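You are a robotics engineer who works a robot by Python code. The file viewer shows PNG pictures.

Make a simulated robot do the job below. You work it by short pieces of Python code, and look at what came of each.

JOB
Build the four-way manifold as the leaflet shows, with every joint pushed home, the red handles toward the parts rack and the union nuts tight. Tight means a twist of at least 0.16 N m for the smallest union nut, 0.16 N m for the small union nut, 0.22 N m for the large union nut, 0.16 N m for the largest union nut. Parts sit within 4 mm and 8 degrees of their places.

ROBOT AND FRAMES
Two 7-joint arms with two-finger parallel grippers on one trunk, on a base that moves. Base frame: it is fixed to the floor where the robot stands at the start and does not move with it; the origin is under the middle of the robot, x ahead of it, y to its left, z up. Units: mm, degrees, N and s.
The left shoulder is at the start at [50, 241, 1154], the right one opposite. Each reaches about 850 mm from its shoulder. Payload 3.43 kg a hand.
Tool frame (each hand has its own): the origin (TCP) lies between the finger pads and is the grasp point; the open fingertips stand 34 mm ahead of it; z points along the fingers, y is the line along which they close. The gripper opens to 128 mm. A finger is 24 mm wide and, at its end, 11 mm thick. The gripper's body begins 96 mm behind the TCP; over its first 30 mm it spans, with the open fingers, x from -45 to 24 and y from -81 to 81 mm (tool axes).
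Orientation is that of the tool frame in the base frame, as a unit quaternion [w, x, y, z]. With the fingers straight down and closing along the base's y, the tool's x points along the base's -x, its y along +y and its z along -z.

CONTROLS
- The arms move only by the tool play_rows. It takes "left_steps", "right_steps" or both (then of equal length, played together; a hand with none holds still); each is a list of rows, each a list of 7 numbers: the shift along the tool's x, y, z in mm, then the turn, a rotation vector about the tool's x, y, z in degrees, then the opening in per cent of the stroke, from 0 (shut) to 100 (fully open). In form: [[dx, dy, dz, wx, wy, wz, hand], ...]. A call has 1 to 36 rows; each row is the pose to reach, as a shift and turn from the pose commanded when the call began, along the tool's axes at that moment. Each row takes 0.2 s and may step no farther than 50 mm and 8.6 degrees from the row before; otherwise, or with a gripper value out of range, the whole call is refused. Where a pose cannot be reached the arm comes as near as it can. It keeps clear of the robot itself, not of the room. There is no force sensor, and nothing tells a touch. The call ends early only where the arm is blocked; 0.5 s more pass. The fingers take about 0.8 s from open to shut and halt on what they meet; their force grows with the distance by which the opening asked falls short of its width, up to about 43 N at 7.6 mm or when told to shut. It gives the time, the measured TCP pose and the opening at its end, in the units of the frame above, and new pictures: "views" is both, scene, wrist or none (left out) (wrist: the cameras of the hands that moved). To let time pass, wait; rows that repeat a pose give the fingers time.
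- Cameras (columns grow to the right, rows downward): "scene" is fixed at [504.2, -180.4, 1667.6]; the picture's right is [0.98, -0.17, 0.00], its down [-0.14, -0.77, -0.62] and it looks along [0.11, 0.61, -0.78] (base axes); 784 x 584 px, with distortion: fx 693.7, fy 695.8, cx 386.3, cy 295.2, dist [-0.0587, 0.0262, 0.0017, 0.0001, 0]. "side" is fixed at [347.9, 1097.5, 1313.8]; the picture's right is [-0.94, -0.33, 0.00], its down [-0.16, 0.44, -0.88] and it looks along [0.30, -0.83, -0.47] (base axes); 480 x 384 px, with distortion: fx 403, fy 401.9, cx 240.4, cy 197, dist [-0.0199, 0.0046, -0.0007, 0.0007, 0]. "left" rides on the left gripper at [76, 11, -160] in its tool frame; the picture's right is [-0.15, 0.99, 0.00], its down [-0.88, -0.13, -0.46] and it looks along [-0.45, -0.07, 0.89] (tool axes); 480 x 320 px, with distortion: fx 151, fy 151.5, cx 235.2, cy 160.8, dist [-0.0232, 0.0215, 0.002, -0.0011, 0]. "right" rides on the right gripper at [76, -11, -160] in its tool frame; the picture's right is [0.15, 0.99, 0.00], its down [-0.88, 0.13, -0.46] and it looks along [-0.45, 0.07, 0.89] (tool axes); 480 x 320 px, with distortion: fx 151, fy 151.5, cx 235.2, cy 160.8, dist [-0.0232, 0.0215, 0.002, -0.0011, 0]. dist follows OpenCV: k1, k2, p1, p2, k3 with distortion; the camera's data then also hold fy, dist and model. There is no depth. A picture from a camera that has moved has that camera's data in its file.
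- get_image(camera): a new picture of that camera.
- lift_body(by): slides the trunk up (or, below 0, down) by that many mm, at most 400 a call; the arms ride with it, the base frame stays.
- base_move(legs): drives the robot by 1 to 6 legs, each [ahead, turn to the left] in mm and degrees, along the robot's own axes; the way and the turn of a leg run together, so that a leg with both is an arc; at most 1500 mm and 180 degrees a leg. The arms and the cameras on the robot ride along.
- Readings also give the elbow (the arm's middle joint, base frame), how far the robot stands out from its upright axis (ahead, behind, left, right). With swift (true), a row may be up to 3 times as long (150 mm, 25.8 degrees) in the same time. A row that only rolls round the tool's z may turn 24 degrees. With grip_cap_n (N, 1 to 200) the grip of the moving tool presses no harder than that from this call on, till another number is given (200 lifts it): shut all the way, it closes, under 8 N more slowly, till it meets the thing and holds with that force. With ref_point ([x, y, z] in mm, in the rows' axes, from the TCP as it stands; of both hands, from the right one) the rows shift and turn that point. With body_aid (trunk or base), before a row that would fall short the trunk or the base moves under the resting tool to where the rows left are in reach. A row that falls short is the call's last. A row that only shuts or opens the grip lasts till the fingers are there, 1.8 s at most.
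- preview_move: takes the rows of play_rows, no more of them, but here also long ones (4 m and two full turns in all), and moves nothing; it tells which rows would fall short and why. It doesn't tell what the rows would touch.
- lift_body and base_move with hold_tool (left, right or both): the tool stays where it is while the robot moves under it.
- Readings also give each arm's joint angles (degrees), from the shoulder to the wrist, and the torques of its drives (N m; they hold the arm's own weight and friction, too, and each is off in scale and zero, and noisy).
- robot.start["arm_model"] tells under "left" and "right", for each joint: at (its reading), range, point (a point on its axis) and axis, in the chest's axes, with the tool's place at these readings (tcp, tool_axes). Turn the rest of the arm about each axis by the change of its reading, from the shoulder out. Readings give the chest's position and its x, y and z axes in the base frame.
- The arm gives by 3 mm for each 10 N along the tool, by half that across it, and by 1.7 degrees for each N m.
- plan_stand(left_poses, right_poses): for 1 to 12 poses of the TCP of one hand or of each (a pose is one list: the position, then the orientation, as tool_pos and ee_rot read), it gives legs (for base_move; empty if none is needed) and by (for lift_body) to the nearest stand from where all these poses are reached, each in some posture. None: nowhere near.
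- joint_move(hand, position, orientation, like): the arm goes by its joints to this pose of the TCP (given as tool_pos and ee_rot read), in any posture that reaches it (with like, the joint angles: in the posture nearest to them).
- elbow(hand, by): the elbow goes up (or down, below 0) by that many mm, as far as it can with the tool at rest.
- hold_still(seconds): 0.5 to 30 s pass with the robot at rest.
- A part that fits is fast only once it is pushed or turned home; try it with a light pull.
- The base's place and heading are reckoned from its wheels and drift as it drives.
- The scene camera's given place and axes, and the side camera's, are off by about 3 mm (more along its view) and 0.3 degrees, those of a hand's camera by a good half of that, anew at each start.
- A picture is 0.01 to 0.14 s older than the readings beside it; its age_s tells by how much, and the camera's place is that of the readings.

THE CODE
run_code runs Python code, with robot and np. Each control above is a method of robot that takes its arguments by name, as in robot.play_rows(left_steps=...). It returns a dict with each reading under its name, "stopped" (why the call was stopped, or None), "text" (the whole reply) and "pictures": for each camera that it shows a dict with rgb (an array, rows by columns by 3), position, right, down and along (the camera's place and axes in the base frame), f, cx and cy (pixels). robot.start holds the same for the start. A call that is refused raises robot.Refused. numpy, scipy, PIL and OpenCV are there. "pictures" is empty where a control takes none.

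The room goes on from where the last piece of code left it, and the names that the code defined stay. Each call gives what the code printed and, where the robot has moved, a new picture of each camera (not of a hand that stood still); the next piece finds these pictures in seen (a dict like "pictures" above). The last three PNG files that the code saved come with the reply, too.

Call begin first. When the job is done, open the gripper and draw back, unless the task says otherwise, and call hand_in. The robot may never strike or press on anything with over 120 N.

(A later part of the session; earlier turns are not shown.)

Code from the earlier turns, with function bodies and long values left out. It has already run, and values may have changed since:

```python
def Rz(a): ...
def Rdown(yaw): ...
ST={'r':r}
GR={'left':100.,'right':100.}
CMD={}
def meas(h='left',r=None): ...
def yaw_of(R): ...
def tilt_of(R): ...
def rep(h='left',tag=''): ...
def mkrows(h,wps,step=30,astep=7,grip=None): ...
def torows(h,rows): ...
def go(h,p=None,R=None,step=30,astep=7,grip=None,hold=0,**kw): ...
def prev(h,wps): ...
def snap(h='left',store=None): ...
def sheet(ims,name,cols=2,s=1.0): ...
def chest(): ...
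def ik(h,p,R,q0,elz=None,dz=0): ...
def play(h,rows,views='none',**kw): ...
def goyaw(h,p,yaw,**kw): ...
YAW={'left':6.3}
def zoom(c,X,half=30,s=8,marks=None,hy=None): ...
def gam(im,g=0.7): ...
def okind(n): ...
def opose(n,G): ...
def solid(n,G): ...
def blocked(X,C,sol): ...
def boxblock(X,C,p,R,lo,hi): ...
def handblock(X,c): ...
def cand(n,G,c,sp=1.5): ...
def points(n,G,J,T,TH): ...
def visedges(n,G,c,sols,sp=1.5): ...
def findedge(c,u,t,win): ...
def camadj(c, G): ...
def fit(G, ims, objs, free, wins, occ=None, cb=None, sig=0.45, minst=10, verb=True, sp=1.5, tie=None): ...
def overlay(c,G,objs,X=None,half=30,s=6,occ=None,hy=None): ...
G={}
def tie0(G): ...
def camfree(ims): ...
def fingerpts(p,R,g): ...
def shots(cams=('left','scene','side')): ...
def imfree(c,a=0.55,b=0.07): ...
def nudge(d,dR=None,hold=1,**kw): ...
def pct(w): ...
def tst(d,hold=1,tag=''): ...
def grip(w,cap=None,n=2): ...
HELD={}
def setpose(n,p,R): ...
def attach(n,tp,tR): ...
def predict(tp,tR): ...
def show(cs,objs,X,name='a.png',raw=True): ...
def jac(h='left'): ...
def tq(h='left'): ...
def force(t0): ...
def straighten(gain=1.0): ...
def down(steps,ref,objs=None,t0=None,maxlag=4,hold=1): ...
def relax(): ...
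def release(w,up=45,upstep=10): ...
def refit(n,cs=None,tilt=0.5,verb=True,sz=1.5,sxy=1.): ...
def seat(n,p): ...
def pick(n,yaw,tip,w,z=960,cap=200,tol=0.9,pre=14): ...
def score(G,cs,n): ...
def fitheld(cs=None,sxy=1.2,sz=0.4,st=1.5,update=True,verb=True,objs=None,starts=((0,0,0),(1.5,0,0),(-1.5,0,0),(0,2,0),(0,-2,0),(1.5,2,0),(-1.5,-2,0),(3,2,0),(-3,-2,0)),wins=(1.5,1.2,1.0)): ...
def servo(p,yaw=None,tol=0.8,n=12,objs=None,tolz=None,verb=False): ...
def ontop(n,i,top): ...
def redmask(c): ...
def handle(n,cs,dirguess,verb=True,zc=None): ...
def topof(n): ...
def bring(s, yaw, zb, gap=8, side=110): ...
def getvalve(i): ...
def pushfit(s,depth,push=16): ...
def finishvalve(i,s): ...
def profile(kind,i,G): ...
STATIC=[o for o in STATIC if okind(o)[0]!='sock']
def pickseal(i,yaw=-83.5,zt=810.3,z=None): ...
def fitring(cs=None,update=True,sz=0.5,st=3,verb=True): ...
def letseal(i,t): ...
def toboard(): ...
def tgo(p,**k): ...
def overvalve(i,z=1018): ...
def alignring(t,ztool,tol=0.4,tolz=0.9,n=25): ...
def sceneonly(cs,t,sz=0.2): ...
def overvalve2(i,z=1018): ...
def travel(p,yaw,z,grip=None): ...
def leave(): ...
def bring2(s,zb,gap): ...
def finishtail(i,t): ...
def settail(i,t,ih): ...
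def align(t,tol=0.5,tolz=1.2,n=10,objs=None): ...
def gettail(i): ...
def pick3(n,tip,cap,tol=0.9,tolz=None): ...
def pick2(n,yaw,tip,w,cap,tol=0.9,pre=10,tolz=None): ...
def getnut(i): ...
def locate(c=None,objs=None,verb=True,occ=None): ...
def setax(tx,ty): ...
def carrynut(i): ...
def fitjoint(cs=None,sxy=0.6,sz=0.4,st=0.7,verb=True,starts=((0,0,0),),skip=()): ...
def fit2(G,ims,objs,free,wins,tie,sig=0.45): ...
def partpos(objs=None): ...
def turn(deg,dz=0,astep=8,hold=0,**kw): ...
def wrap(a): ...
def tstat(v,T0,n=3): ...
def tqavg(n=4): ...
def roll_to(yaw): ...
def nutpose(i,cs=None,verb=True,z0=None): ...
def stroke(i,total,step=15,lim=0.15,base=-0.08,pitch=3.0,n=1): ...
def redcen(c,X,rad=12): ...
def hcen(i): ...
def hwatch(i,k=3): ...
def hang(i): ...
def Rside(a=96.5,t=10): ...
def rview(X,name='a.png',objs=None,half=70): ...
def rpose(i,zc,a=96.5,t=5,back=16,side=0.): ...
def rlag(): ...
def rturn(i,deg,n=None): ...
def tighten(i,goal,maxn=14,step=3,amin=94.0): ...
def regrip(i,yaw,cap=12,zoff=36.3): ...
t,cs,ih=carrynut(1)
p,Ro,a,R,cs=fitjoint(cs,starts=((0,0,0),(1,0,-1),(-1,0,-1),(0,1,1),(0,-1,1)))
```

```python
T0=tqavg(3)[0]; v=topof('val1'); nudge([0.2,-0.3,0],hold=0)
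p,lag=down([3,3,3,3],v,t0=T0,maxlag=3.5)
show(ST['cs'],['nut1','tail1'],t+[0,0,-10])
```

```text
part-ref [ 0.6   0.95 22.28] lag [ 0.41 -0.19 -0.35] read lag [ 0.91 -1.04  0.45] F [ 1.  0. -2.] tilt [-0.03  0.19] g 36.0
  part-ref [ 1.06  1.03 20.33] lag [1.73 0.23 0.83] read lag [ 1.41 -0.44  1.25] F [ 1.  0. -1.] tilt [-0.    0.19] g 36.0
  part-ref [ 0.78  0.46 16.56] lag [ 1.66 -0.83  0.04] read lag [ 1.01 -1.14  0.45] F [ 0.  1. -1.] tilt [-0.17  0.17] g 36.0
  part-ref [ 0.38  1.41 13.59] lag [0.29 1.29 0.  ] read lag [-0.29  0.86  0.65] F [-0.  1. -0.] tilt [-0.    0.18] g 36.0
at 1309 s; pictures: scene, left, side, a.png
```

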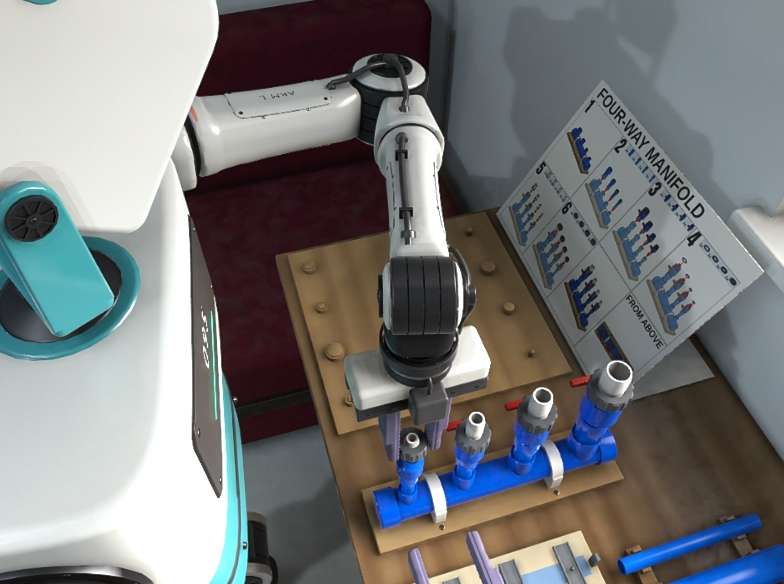

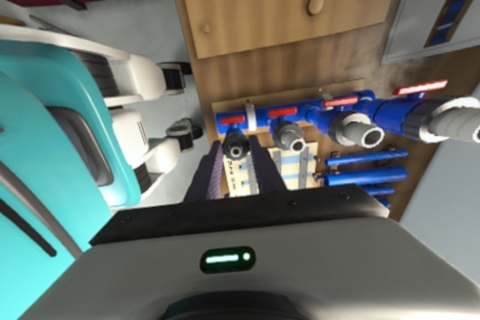

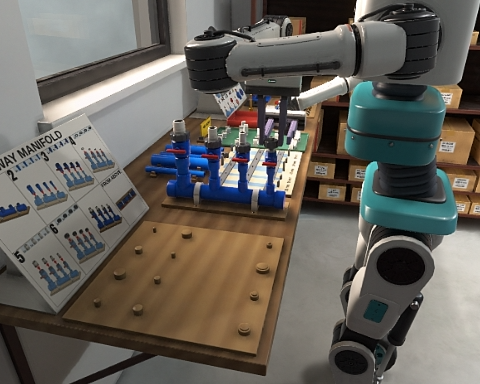

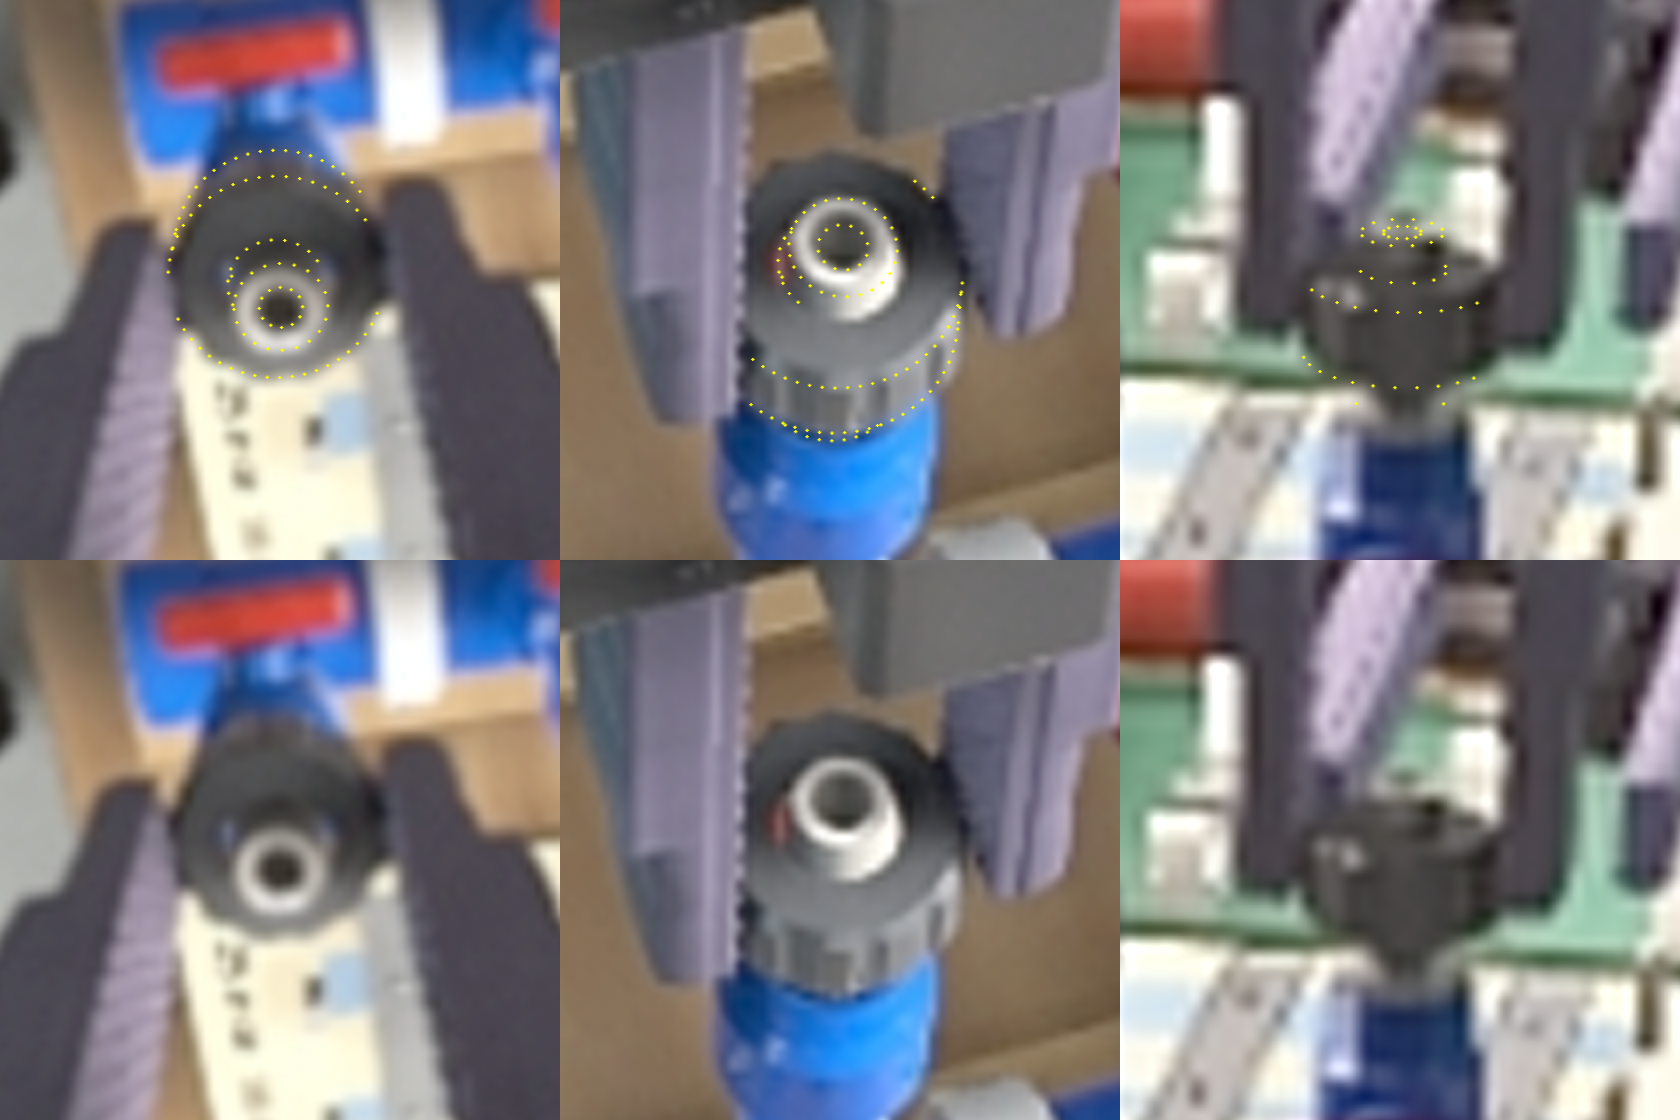

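```python
nudge([-0.5,-0.9,0],hold=0)
p,lag=down([3,3,3,2,2,2,2,1.5,1.5],v,t0=T0,maxlag=2.4)
show(ST['cs'],['nut1','tail1'],v+[0,0,10])
```

```text
part-ref [ 0.88 -0.14 11.19] lag [ 2.48 -0.65  0.77] read lag [ 1.51 -1.44  0.95] F [ 0.  1. -2.] tilt [0.02 0.19] g 36.0
  part-ref [ 0.27 -0.11  7.69] lag [ 1.31 -1.14  0.18] read lag [ 1.01 -1.14  0.65] F [ 0.  1. -0.] tilt [-0.02  0.17] g 36.0
  part-ref [0.   0.06 4.72] lag [0.7  0.6  0.11] read lag [ 0.21 -0.04  0.65] F [ 1.  0. -1.] tilt [-0.18  0.17] g 36.0
  part-ref [-0.01 -0.33  3.63] lag [ 0.05 -0.81  0.99] read lag [ 0.21 -0.84  2.25] F [ 0.  0. -0.] tilt [-0.08  0.17] g 36.0
  part-ref [ 0.56 -0.25  1.56] lag [ 1.76 -1.12  1.04] read lag [ 1.71 -0.54  1.05] F [-0.  1. -0.] tilt [0.02 0.16] g 36.0
  part-ref [ 0.21 -0.43 -1.25] lag [ 0.66 -1.13 -0.03] read lag [ 1.31 -1.24  0.65] F [ 0.  0. -1.] tilt [-0.05  0.17] g 36.0
  part-ref [-0.34 -0.07 -2.36] lag [-0.02 -0.75  1.04] read lag [-0.19 -0.44  1.35] F [ 0. -1. -4.] tilt [-0.25  0.07] g 36.5
  part-ref [-0.27 -0.12 -2.43] lag [-0.12 -0.86  2.45] read lag [-0.29 -0.54  2.75] F [-0. -1. -4.] tilt [-0.17  0.15] g 36.3
at 1313 s; pictures: scene, left, side, a.png
```

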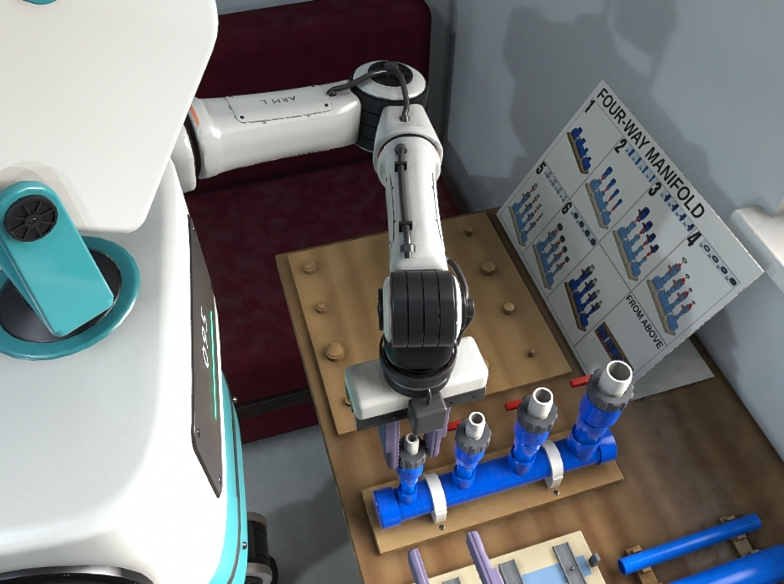

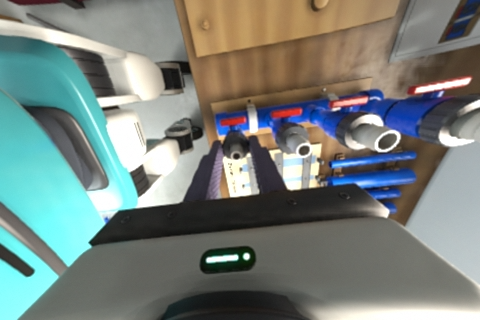

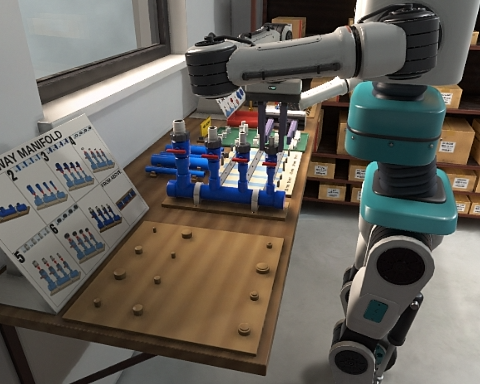

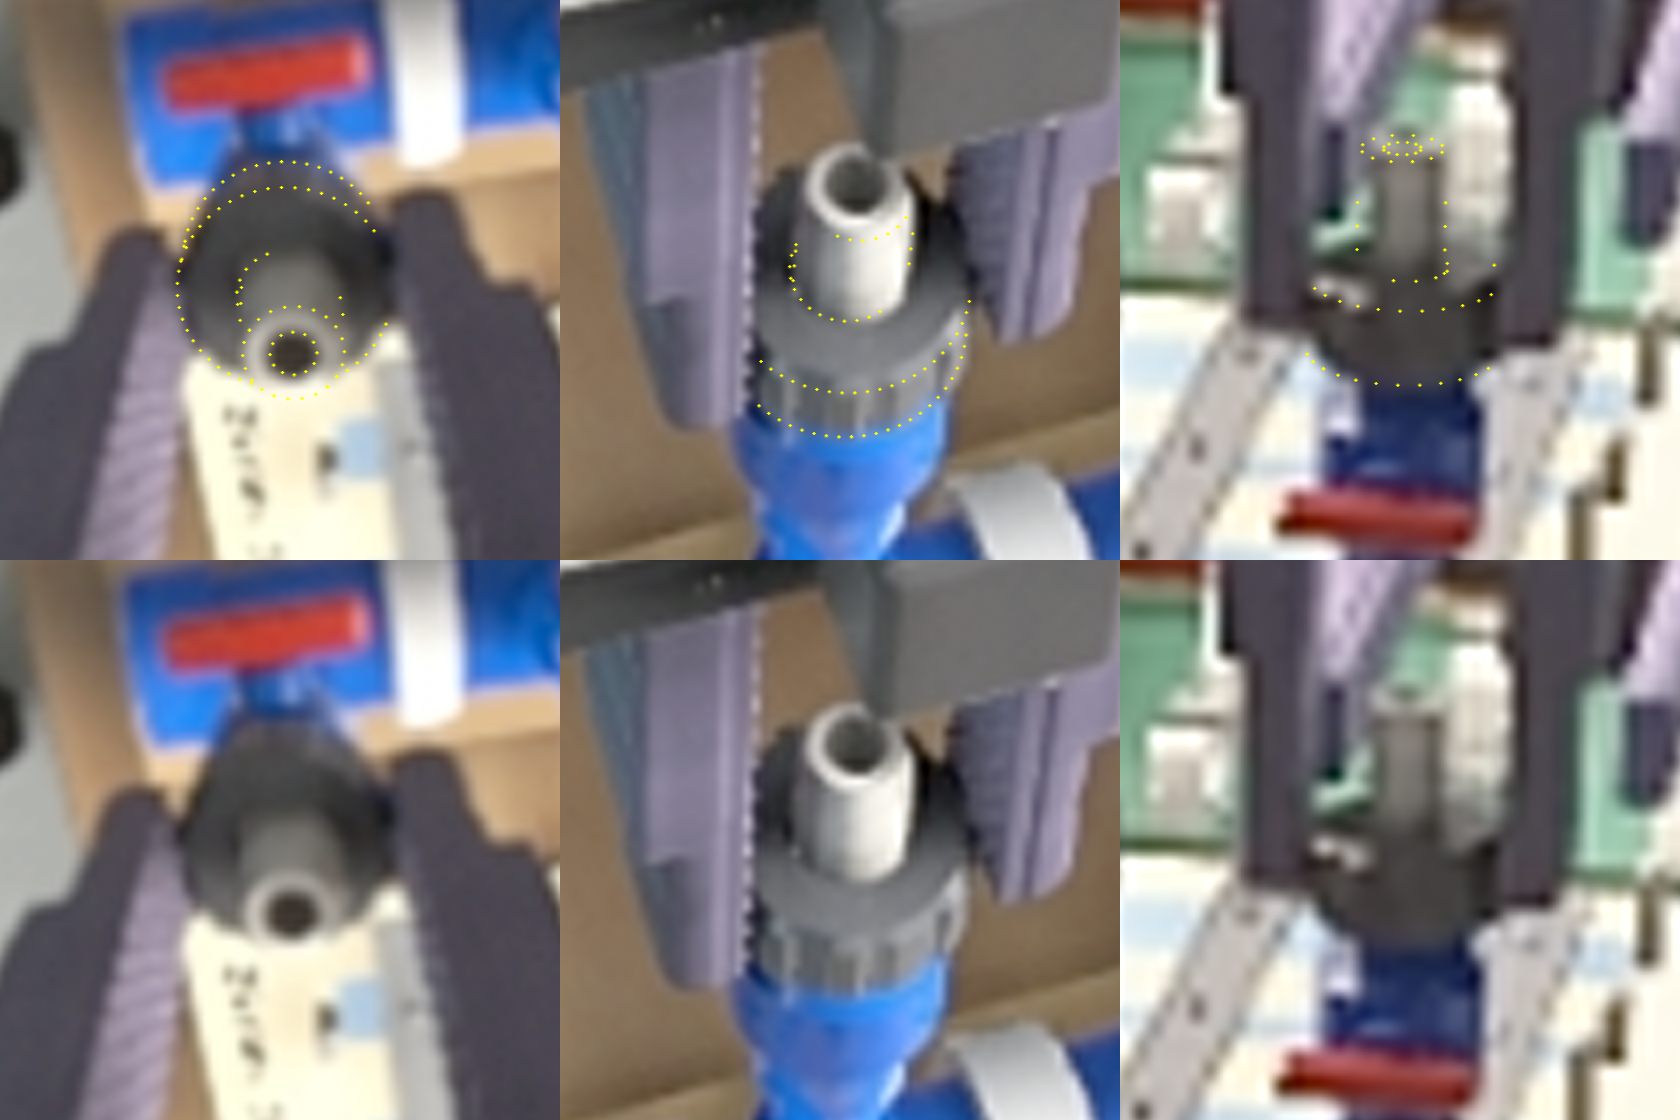

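```python
print(hang(1)); nudge([0,0.2,-0.8])
for k in range(8):
    turn(-15,-0.08); t7,_=tstat(v,T0,2)
    if t7<-0.23: break
p0,Rc=CMD['left']; rows=[(p0,Rc@Rz(-20*k),GR['left']) for k in range(1,14)]
print(robot.preview_move(left_steps=[[0,0,0,0,0,-20*k,40] for k in range(1,14)])['text'])
```

```text
(np.float64(96.4), 33)
yaw -98.5 ylag -0.10 nutz -2.2 lag [-0.29 -0.39  3.53] t7 -0.13 F [ 1.  2. -9.] g 36.0 q7 -0.3
yaw -113.5 ylag 0.34 nutz -2.4 lag [-0.64 -0.52  3.41] t7 -0.12 F [ 0.  2. -7.] g 36.0 q7 -14.7
yaw -128.5 ylag 0.04 nutz -2.5 lag [-0.71 -0.9   3.39] t7 -0.12 F [ 2. -1. -7.] g 35.8 q7 -30.0
yaw -143.5 ylag 0.23 nutz -2.3 lag [ 1.01 -2.43  3.67] t7 -0.15 F [ 3.  2. -6.] g 35.8 q7 -45.1
yaw -158.5 ylag -0.18 nutz -2.5 lag [ 0.82 -2.21  3.55] t7 -0.09 F [ 1.  1. -6.] g 35.7 q7 -60.1
yaw -173.5 ylag 0.27 nutz -2.7 lag [ 0.84 -2.15  3.43] t7 -0.11 F [ 3.  1. -6.] g 35.7 q7 -74.8
yaw -188.5 ylag -0.10 nutz -2.4 lag [ 1.09 -0.14  3.81] t7 -0.16 F [ 3.  0. -8.] g 35.7 q7 -90.2
yaw -203.5 ylag 0.32 nutz -2.5 lag [ 0.87 -0.1   3.79] t7 -0.15 F [ 3. -1. -7.] g 35.7 q7 -104.7
every row is in reach
at 1324 s; pictures: scene, left, side
```

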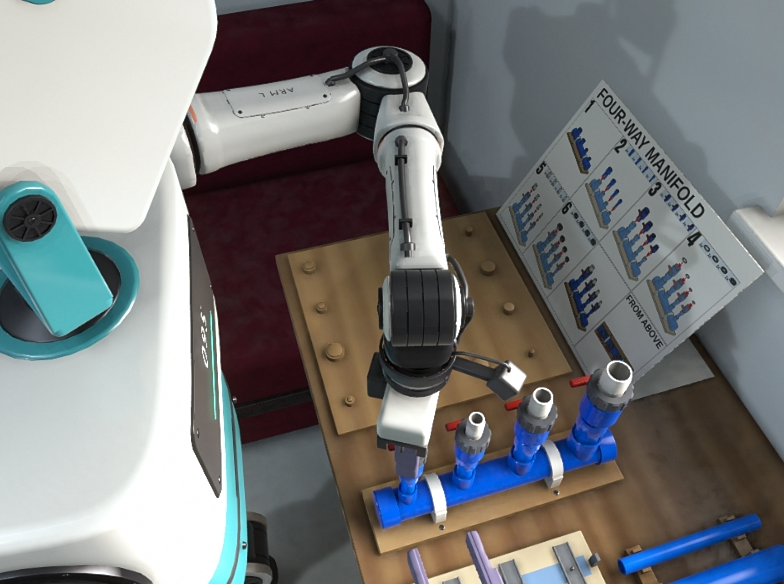

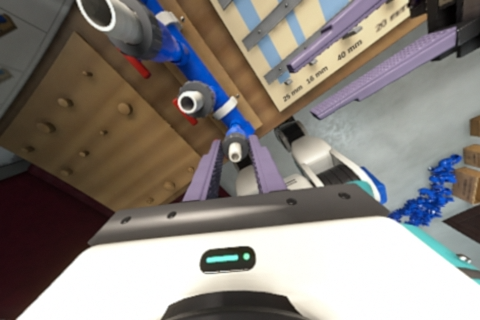

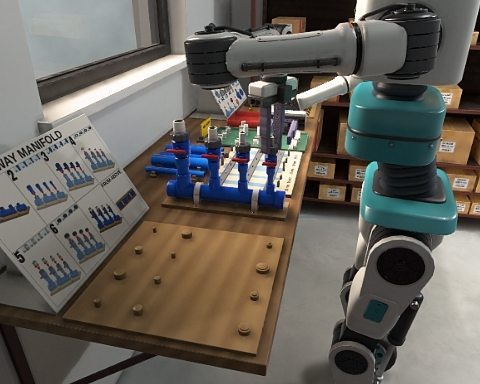

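```python
hit=stroke(1,30,pitch=2.0,lim=0.13,base=-0.085)
print(regrip(1,36.5))
if not(ST['ha'] and ST['ha'][0]<94):
    hit=stroke(1,270,pitch=2.0,lim=0.12,base=-0.085); print(hit)
    if not hit: print(regrip(1,36.5))
```

```text
torques [0.06 0.06]
yaw -233.5 ylag 0.01 nutz -2.8 lag [0.95 0.15 3.66] t7 -0.14 F [ 2. -1. -8.] g 35.7 q7 -135.1
  nut rel [ 0.52 -0.21 -3.22] tilt [ 0.66 -0.49] tool rel [ 0.37  0.17 33.78] [np.float64(0.54), np.float64(0.54), np.float64(0.52)]
  handle (np.float64(97.5), 34)
-3.2150990282127623
  torques [ 0.06  0.06  0.07 -0.04  0.09  0.06  0.09  0.09  0.1   0.07  0.1   0.06  0.04  0.02  0.01  0.04  0.03  0.07]
yaw -233.5 ylag -0.09 nutz -5.4 lag [ 1.13 -1.11  0.41] t7 -0.16 F [1. 3. 1.] g 36.5 q7 -134.9
False
  nut rel [ 0.99 -0.26 -4.54] tilt [ 0.24 -0.51] tool rel [ 0.18 -0.74 31.54] [np.float64(0.51), np.float64(0.5), np.float64(0.51)]
  handle (np.float64(97.2), 33)
-4.5392178243751005
at 1356 s; pictures: scene, left, side
```

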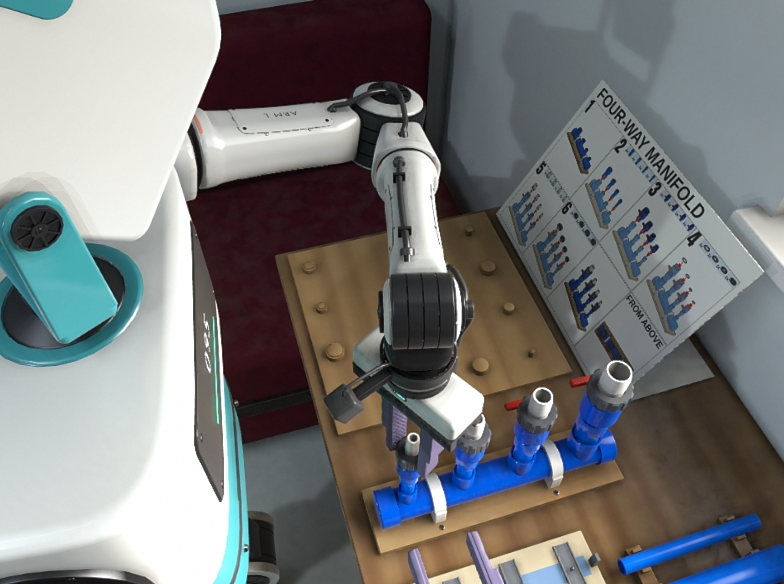

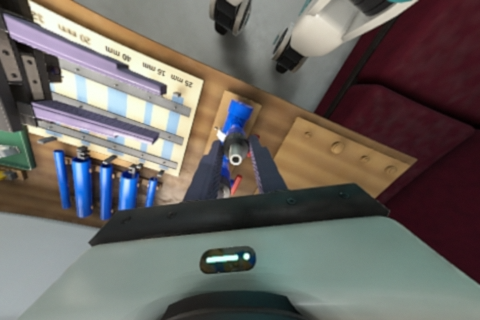

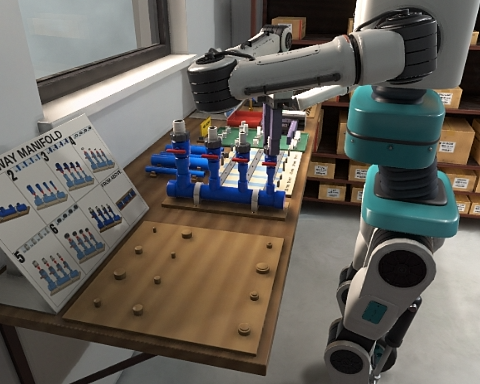

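```python
hit=stroke(1,270,pitch=2.0,lim=0.12,base=-0.085); print(hit)
if not hit:
    print(regrip(1,36.5))
    if not(ST['ha'] and ST['ha'][0]<94): hit=stroke(1,270,pitch=2.0,lim=0.12,base=-0.085); print(hit)
zn=meas()[0][2]-HELD['p'][2]; grip(2*G['nut1:ro']+11,n=3); go('left',[v[0],v[1]+0.6,zn+37.5],Rdown(YAW['left']),step=4); roll_to(-83.5); p,a,cs=nutpose(1,z0=zn); print(hang(1)); seat('nut1',p)
nudge([0,0,20],step=8); rep(); print(ST['r']['left_elbow'])
```

```text
torques [ 0.    0.03  0.09  0.07 -0.07  0.02  0.09  0.06  0.04  0.02  0.12  0.04  0.06  0.09  0.06  0.06  0.06  0.01]
yaw -233.5 ylag -0.14 nutz -6.2 lag [-0.17 -1.71 -0.07] t7 -0.10 F [ 0. -0. -2.] g 36.7 q7 -135.0
False
  nut rel [ 0.64 -0.35 -6.65] tilt [ 0.26 -0.47] tool rel [ 0.77 -1.45 28.4 ] [np.float64(0.53), np.float64(0.53), np.float64(0.53)]
  handle (np.float64(97.0), 34)
-6.648217368791734
  torques [0.06 0.09 0.09 0.06 0.06 0.04 0.06 0.04 0.09 0.04 0.07 0.06 0.09 0.04 0.06 0.1  0.07 0.03]
yaw -233.5 ylag 0.01 nutz -9.1 lag [ 0.53 -0.21  0.74] t7 -0.12 F [0. 3. 1.] g 36.5 q7 -134.8
False
  nut rel [ 0.74 -0.16 -8.61] tilt [ 0.2  -0.74] tool rel [ 0.47  0.29 28.74] [np.float64(0.52), np.float64(0.51), np.float64(0.52)]
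(np.float64(97.1), 33)
 l p [596.3 159.5 987.5] yaw -83.5 tilt [ 0.25 -0.07] cmd-p [-2.03  1.01 -0.34] g 46.5 q [84.8, 19.3, -85.3, 119.2, 86.8, -94.9, 15.3] tq [12.82, -0.68, 4.42, -0.13, -0.03, -0.04, -0.07] chz 1224.0 
[619.5, 460.9, 1201.2]
at 1395 s; pictures: scene, left, side
```

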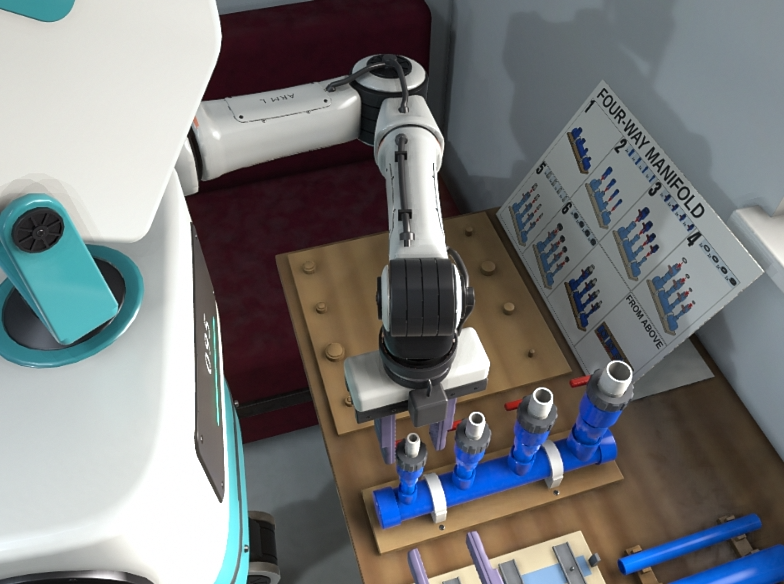

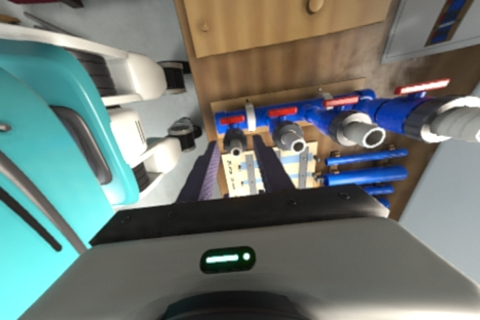

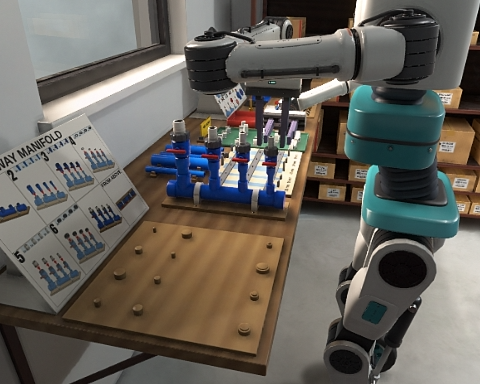

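```python
p,R=rpose(1,906,back=70,side=-0.3); go('right',p,R,step=10,astep=2,hold=1,grip=pct(50)); rep('right'); print(ST['r']['right_elbow'])
p,R=rpose(1,906,back=20,side=-0.3); go('right',p,R,step=6,hold=2); print(rlag())
cs=rview(np.array([594.3,159.9,912]),half=40)
```

```text
r p [601.7  88.6 914.7] yaw -84.0 tilt [-6.73 56.69] cmd-p [ 0.17  2.   -2.6 ] g 49.7 q [18.8, 48.7, -53.4, 101.0, 140.0, -52.7, 75.4] tq [10.37, 3.8, 5.62, 5.93, 0.93, -0.33, 0.03] chz 1224.0 
[412.5, -330.8, 1026.1]
(array([0.1 , 1.84, 0.5 ]), array([ 0.06,  0.05, -0.19]))
at 1400 s; pictures: scene, right, side, a.png
```

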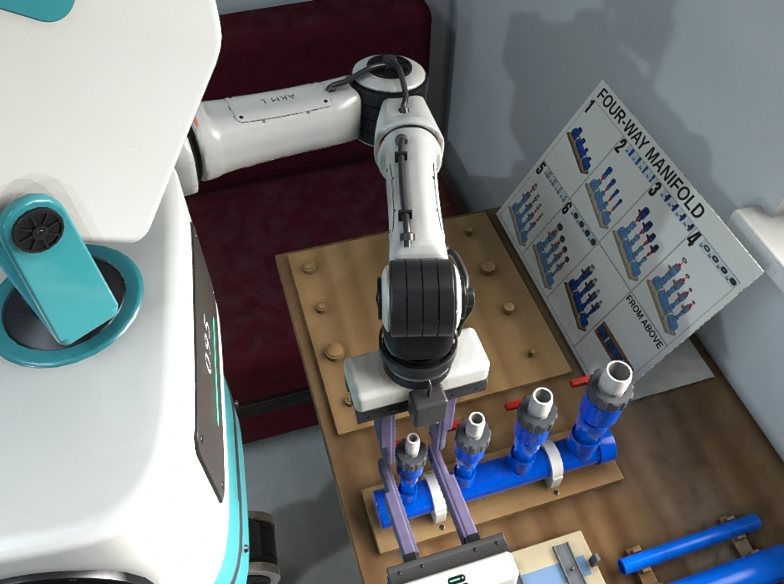

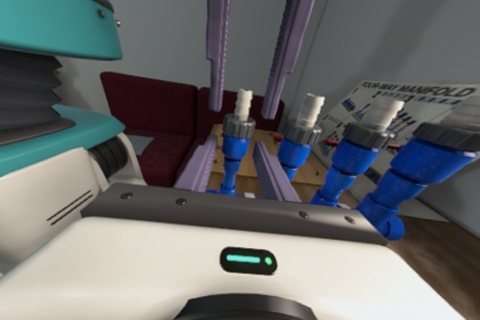

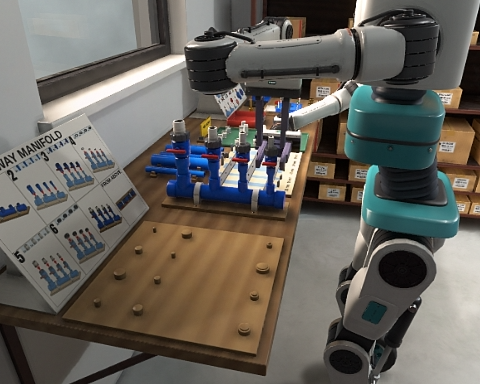

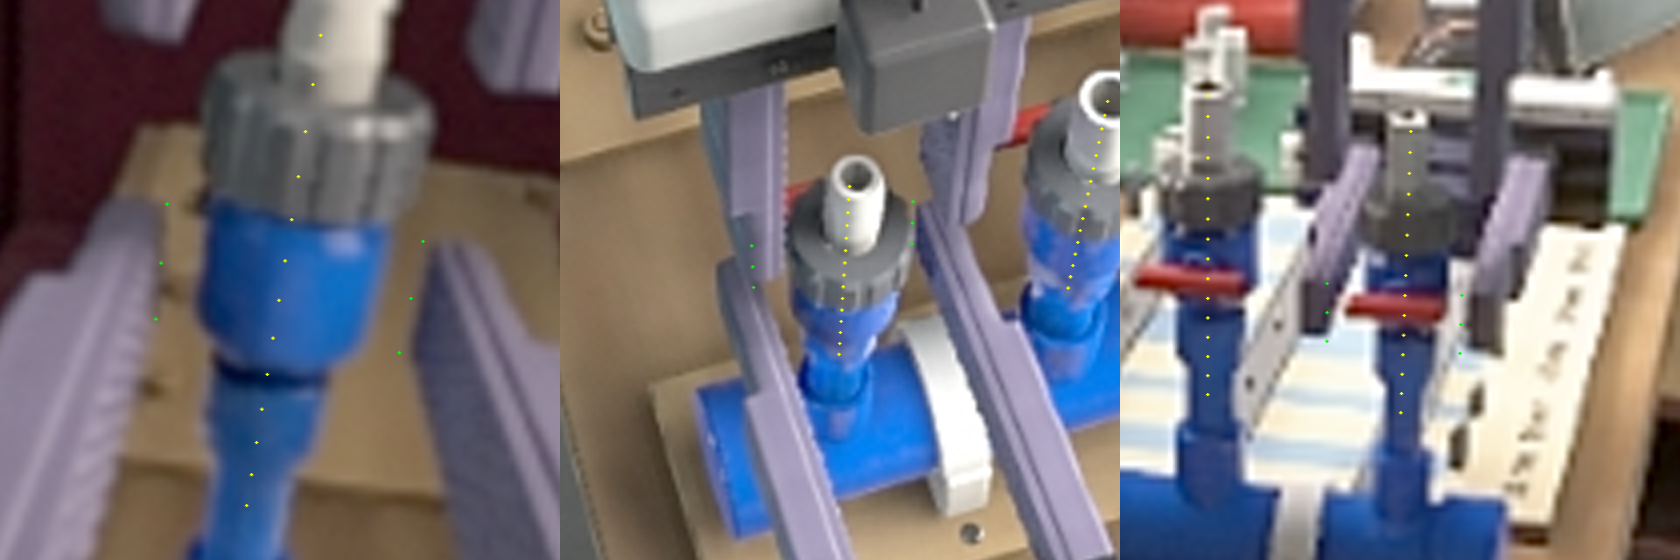

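```python
go('right',grip=pct(38),hold=1); print(rlag())
go('right',grip=0,hold=3,grip_cap_n=28); print(rlag(),ST['r']['right_grip_width'],hang(1))
go('left',[v[0]+0.2,v[1]+0.6,G['nut1.z']+36.5],step=5,hold=1); rep()
cs=rview(np.array([594.3,159.9,925]),half=40)
```

```text
(array([0.  , 1.84, 0.51]), array([0.12, 0.01, 0.1 ]))
(array([ 0.24, -0.46, -0.26]), array([0.01, 0.01, 0.21])) 31.0 (np.float64(97.3), 34)
 l p [595.3 159.4 967.1] yaw -83.7 tilt [0.16 0.01] cmd-p [-0.83  1.11 -0.4 ] g 46.5 q [82.7, 19.3, -87.5, 118.9, 83.8, -93.4, 15.0] tq [12.88, -0.21, 4.47, 0.22, -0.13, 0.1, -0.04] chz 1224.0
at 1404 s; pictures: scene, right, left, side, a.png
```

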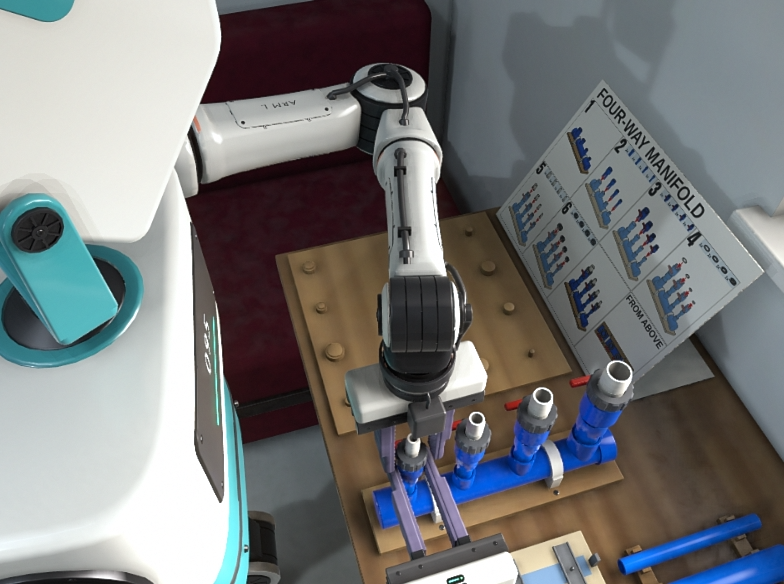

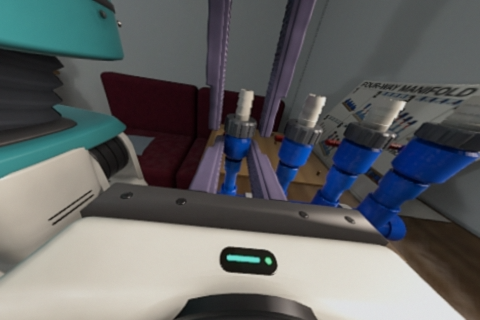

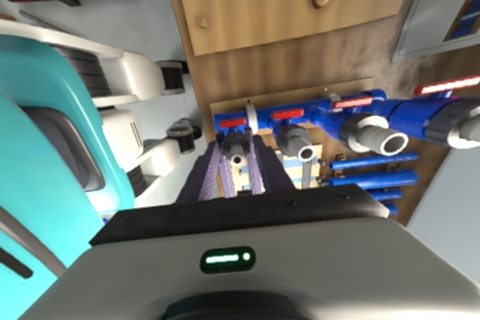

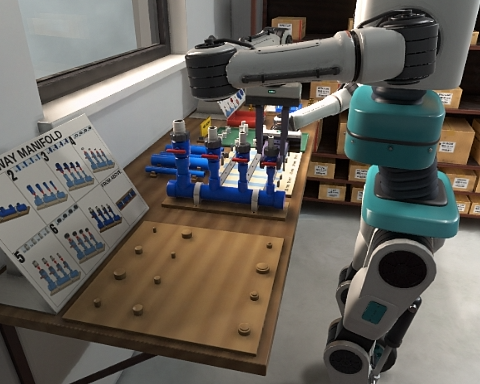

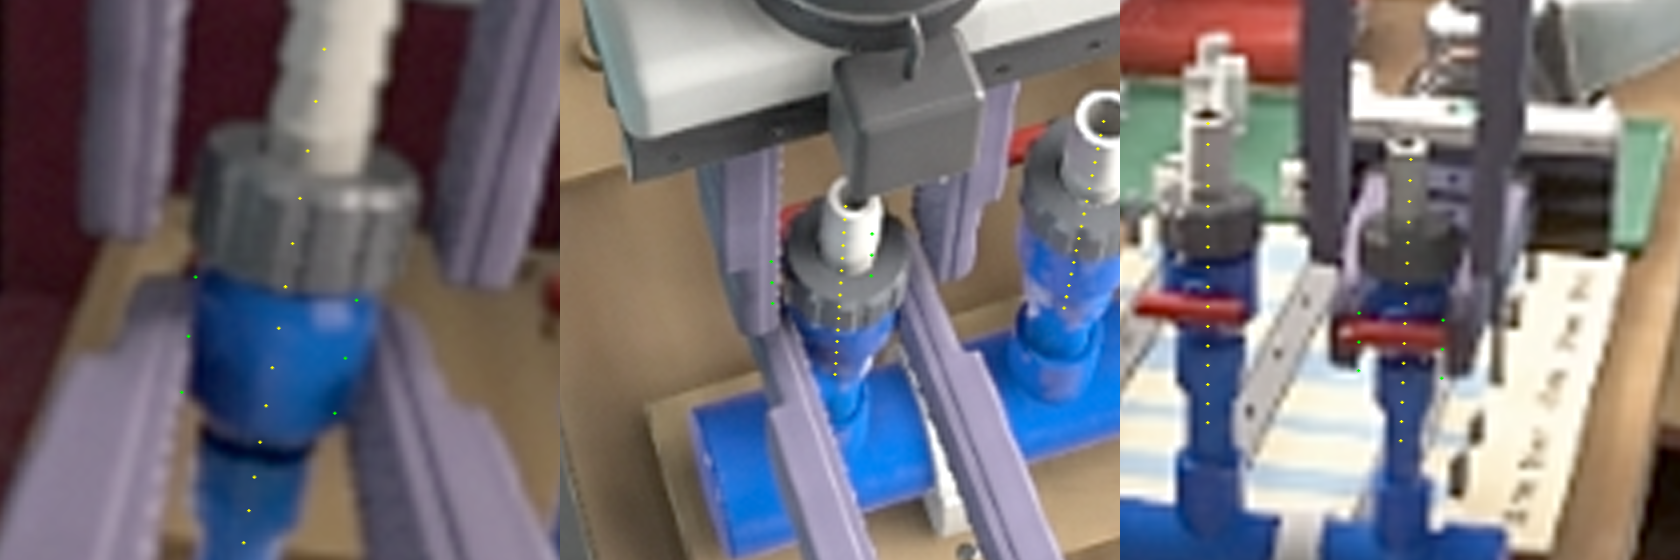

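```python
roll_to(21.5); go('left',[v[0]+0.2,v[1]+0.5,G['nut1.z']+36.3],Rdown(21.5),hold=1); grip(0,cap=26,n=4); a,R=meas(); HELD.update(n='nut1',p=np.array([0,0,a[2]-G['nut1.z']]),ax=np.array([0,0,-1.])); tstat(v,T0,2)
hit=stroke(1,250,step=10,pitch=2.0,lim=0.17,base=-0.085); print(hit,rlag())
```

```text
yaw 21.5 ylag -0.05 nutz -8.6 lag [-0.07 -1.21  0.2 ] t7 -0.10 F [ 2. -1.  0.] g 35.2 q7 119.4
  torques [ 0.06  0.03  0.12 -0.04  0.12  0.09  0.12  0.07  0.09  0.14  0.23]
yaw -88.5 ylag 0.44 nutz -9.1 lag [-0.17 -1.21  0.32] t7 -0.27 F [ 1.  1. -3.] g 35.0 q7 9.8
True (array([ 0.23, -0.57, -0.34]), array([ 0.12, -0.  , -0.13]))
at 1418 s; pictures: scene, left, side
```

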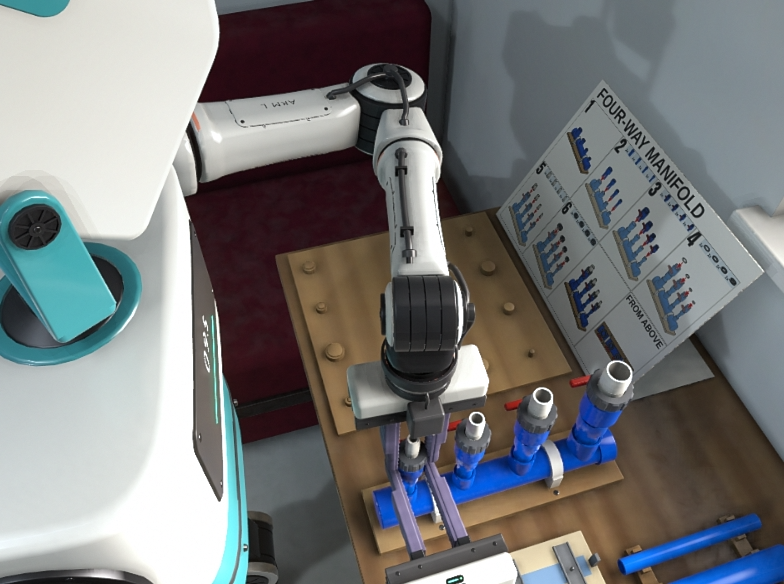

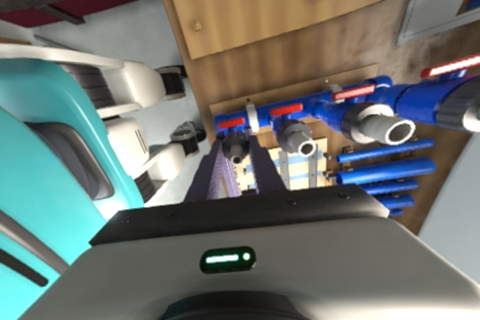

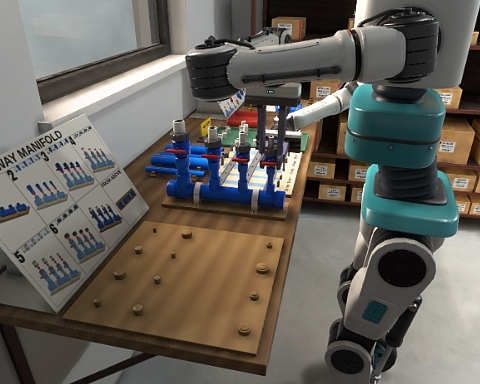

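```python
print(hang(1)); print(tighten(1,-0.385,maxn=7,step=3))
```

```text
(np.float64(97.2), 33)
yaw -91.5 ylag 0.53 nutz -9.2 lag [-0.27 -1.01  0.22] t7 -0.37 F [ 0.  3. -2.] g 35.0 q7 6.9
    handle (np.float64(97.0), 33) rlag [ 0.24 -0.56 -0.25] [ 0.01 -0.   -0.02]
yaw -94.5 ylag 0.61 nutz -8.2 lag [ 0.83 -0.71  1.22] t7 -0.37 F [-1.  4. -2.] g 35.0 q7 4.1
    handle (np.float64(96.8), 33) rlag [ 0.24 -0.56 -0.25] [ 0.17  0.06 -0.19]
yaw -97.5 ylag 0.53 nutz -8.2 lag [ 0.93 -0.71  1.22] t7 -0.36 F [ 1.  3. -2.] g 35.0 q7 1.0
    handle (np.float64(96.7), 34) rlag [ 0.24 -0.56 -0.25] [ 0.11  0.12 -0.02]
yaw -100.5 ylag 0.36 nutz -8.3 lag [ 0.83 -0.91  1.12] t7 -0.41 F [-1.  1. -3.] g 35.0 q7 -1.9
    handle (np.float64(96.6), 35) rlag [ 0.24 -0.56 -0.25] [ 0.11  0.12 -0.02]
True
at 1428 s; pictures: scene, left, side
```

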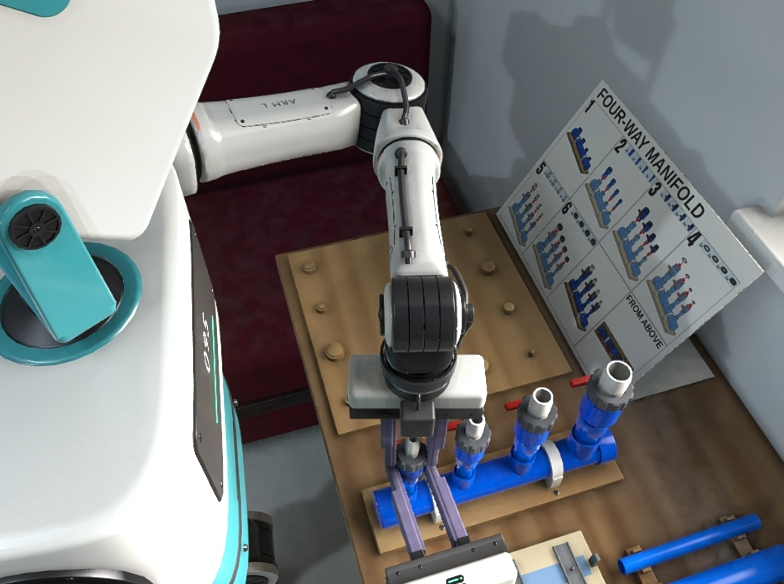

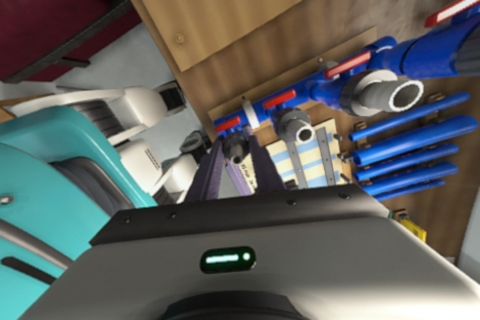

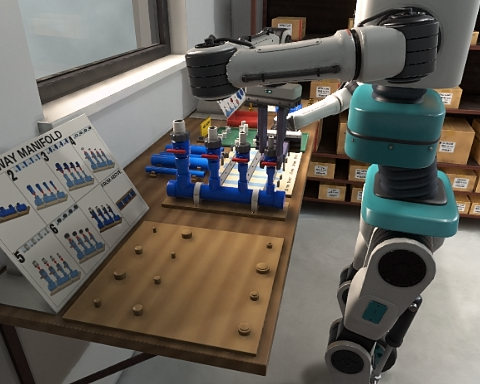

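```python
grip(2*G['nut1:ro']+11,n=3); print('t7 free',tqavg(4)[0][6]); HELD.clear(); roll_to(-83.5); p,a,cs=nutpose(1,z0=v[2]-9.5); seat('nut1',p)
go('left',[v[0],v[1],1045],step=10)
go('right',grip=pct(50),hold=2); p,R=CMD['right']; go('right',p-R[:,2]*70,step=8); rep('right')
cs=shots(); a,R,_=locate(cs[0],objs=[o for o in STATIC if okind(o)[0]!='seal' and o[-1]!='1'],verb=False)
for x in cs[1:]: x['tp'],x['tR']=a,R
show(cs,['nut1','val1','tail1'],topof('val1')+[0,0,0])
for i in (1,2): print(i,hang(i))
import types
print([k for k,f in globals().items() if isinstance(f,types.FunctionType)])
```

```text
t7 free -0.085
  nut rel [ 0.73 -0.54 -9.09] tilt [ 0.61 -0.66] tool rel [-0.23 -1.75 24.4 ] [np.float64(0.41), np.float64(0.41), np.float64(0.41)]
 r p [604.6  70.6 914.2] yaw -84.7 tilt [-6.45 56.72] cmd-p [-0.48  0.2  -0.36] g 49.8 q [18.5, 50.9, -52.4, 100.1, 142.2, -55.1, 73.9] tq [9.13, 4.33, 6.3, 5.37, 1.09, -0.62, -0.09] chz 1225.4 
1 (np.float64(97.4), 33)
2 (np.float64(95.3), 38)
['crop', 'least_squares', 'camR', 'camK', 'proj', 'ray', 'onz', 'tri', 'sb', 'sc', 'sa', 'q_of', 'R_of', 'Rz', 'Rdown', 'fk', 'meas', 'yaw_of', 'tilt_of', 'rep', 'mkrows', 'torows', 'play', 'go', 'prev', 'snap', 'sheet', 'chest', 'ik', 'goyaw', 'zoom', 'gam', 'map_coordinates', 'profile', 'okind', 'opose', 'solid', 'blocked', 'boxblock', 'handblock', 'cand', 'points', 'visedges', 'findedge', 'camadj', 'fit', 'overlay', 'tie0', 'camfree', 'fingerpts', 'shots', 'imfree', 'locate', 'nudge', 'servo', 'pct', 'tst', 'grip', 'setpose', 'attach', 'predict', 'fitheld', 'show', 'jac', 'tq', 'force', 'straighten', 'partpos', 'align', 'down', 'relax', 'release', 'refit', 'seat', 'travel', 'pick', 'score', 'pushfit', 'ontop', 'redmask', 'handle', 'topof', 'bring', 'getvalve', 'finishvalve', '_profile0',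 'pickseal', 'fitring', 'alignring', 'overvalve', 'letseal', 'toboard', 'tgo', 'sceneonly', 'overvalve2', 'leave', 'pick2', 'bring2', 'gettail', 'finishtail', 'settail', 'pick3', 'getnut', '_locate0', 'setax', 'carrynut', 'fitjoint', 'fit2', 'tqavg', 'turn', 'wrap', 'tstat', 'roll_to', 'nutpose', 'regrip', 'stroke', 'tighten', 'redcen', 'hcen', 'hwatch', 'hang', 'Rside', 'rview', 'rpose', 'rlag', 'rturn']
at 1437 s; pictures: scene, right, left, side, a.png
```

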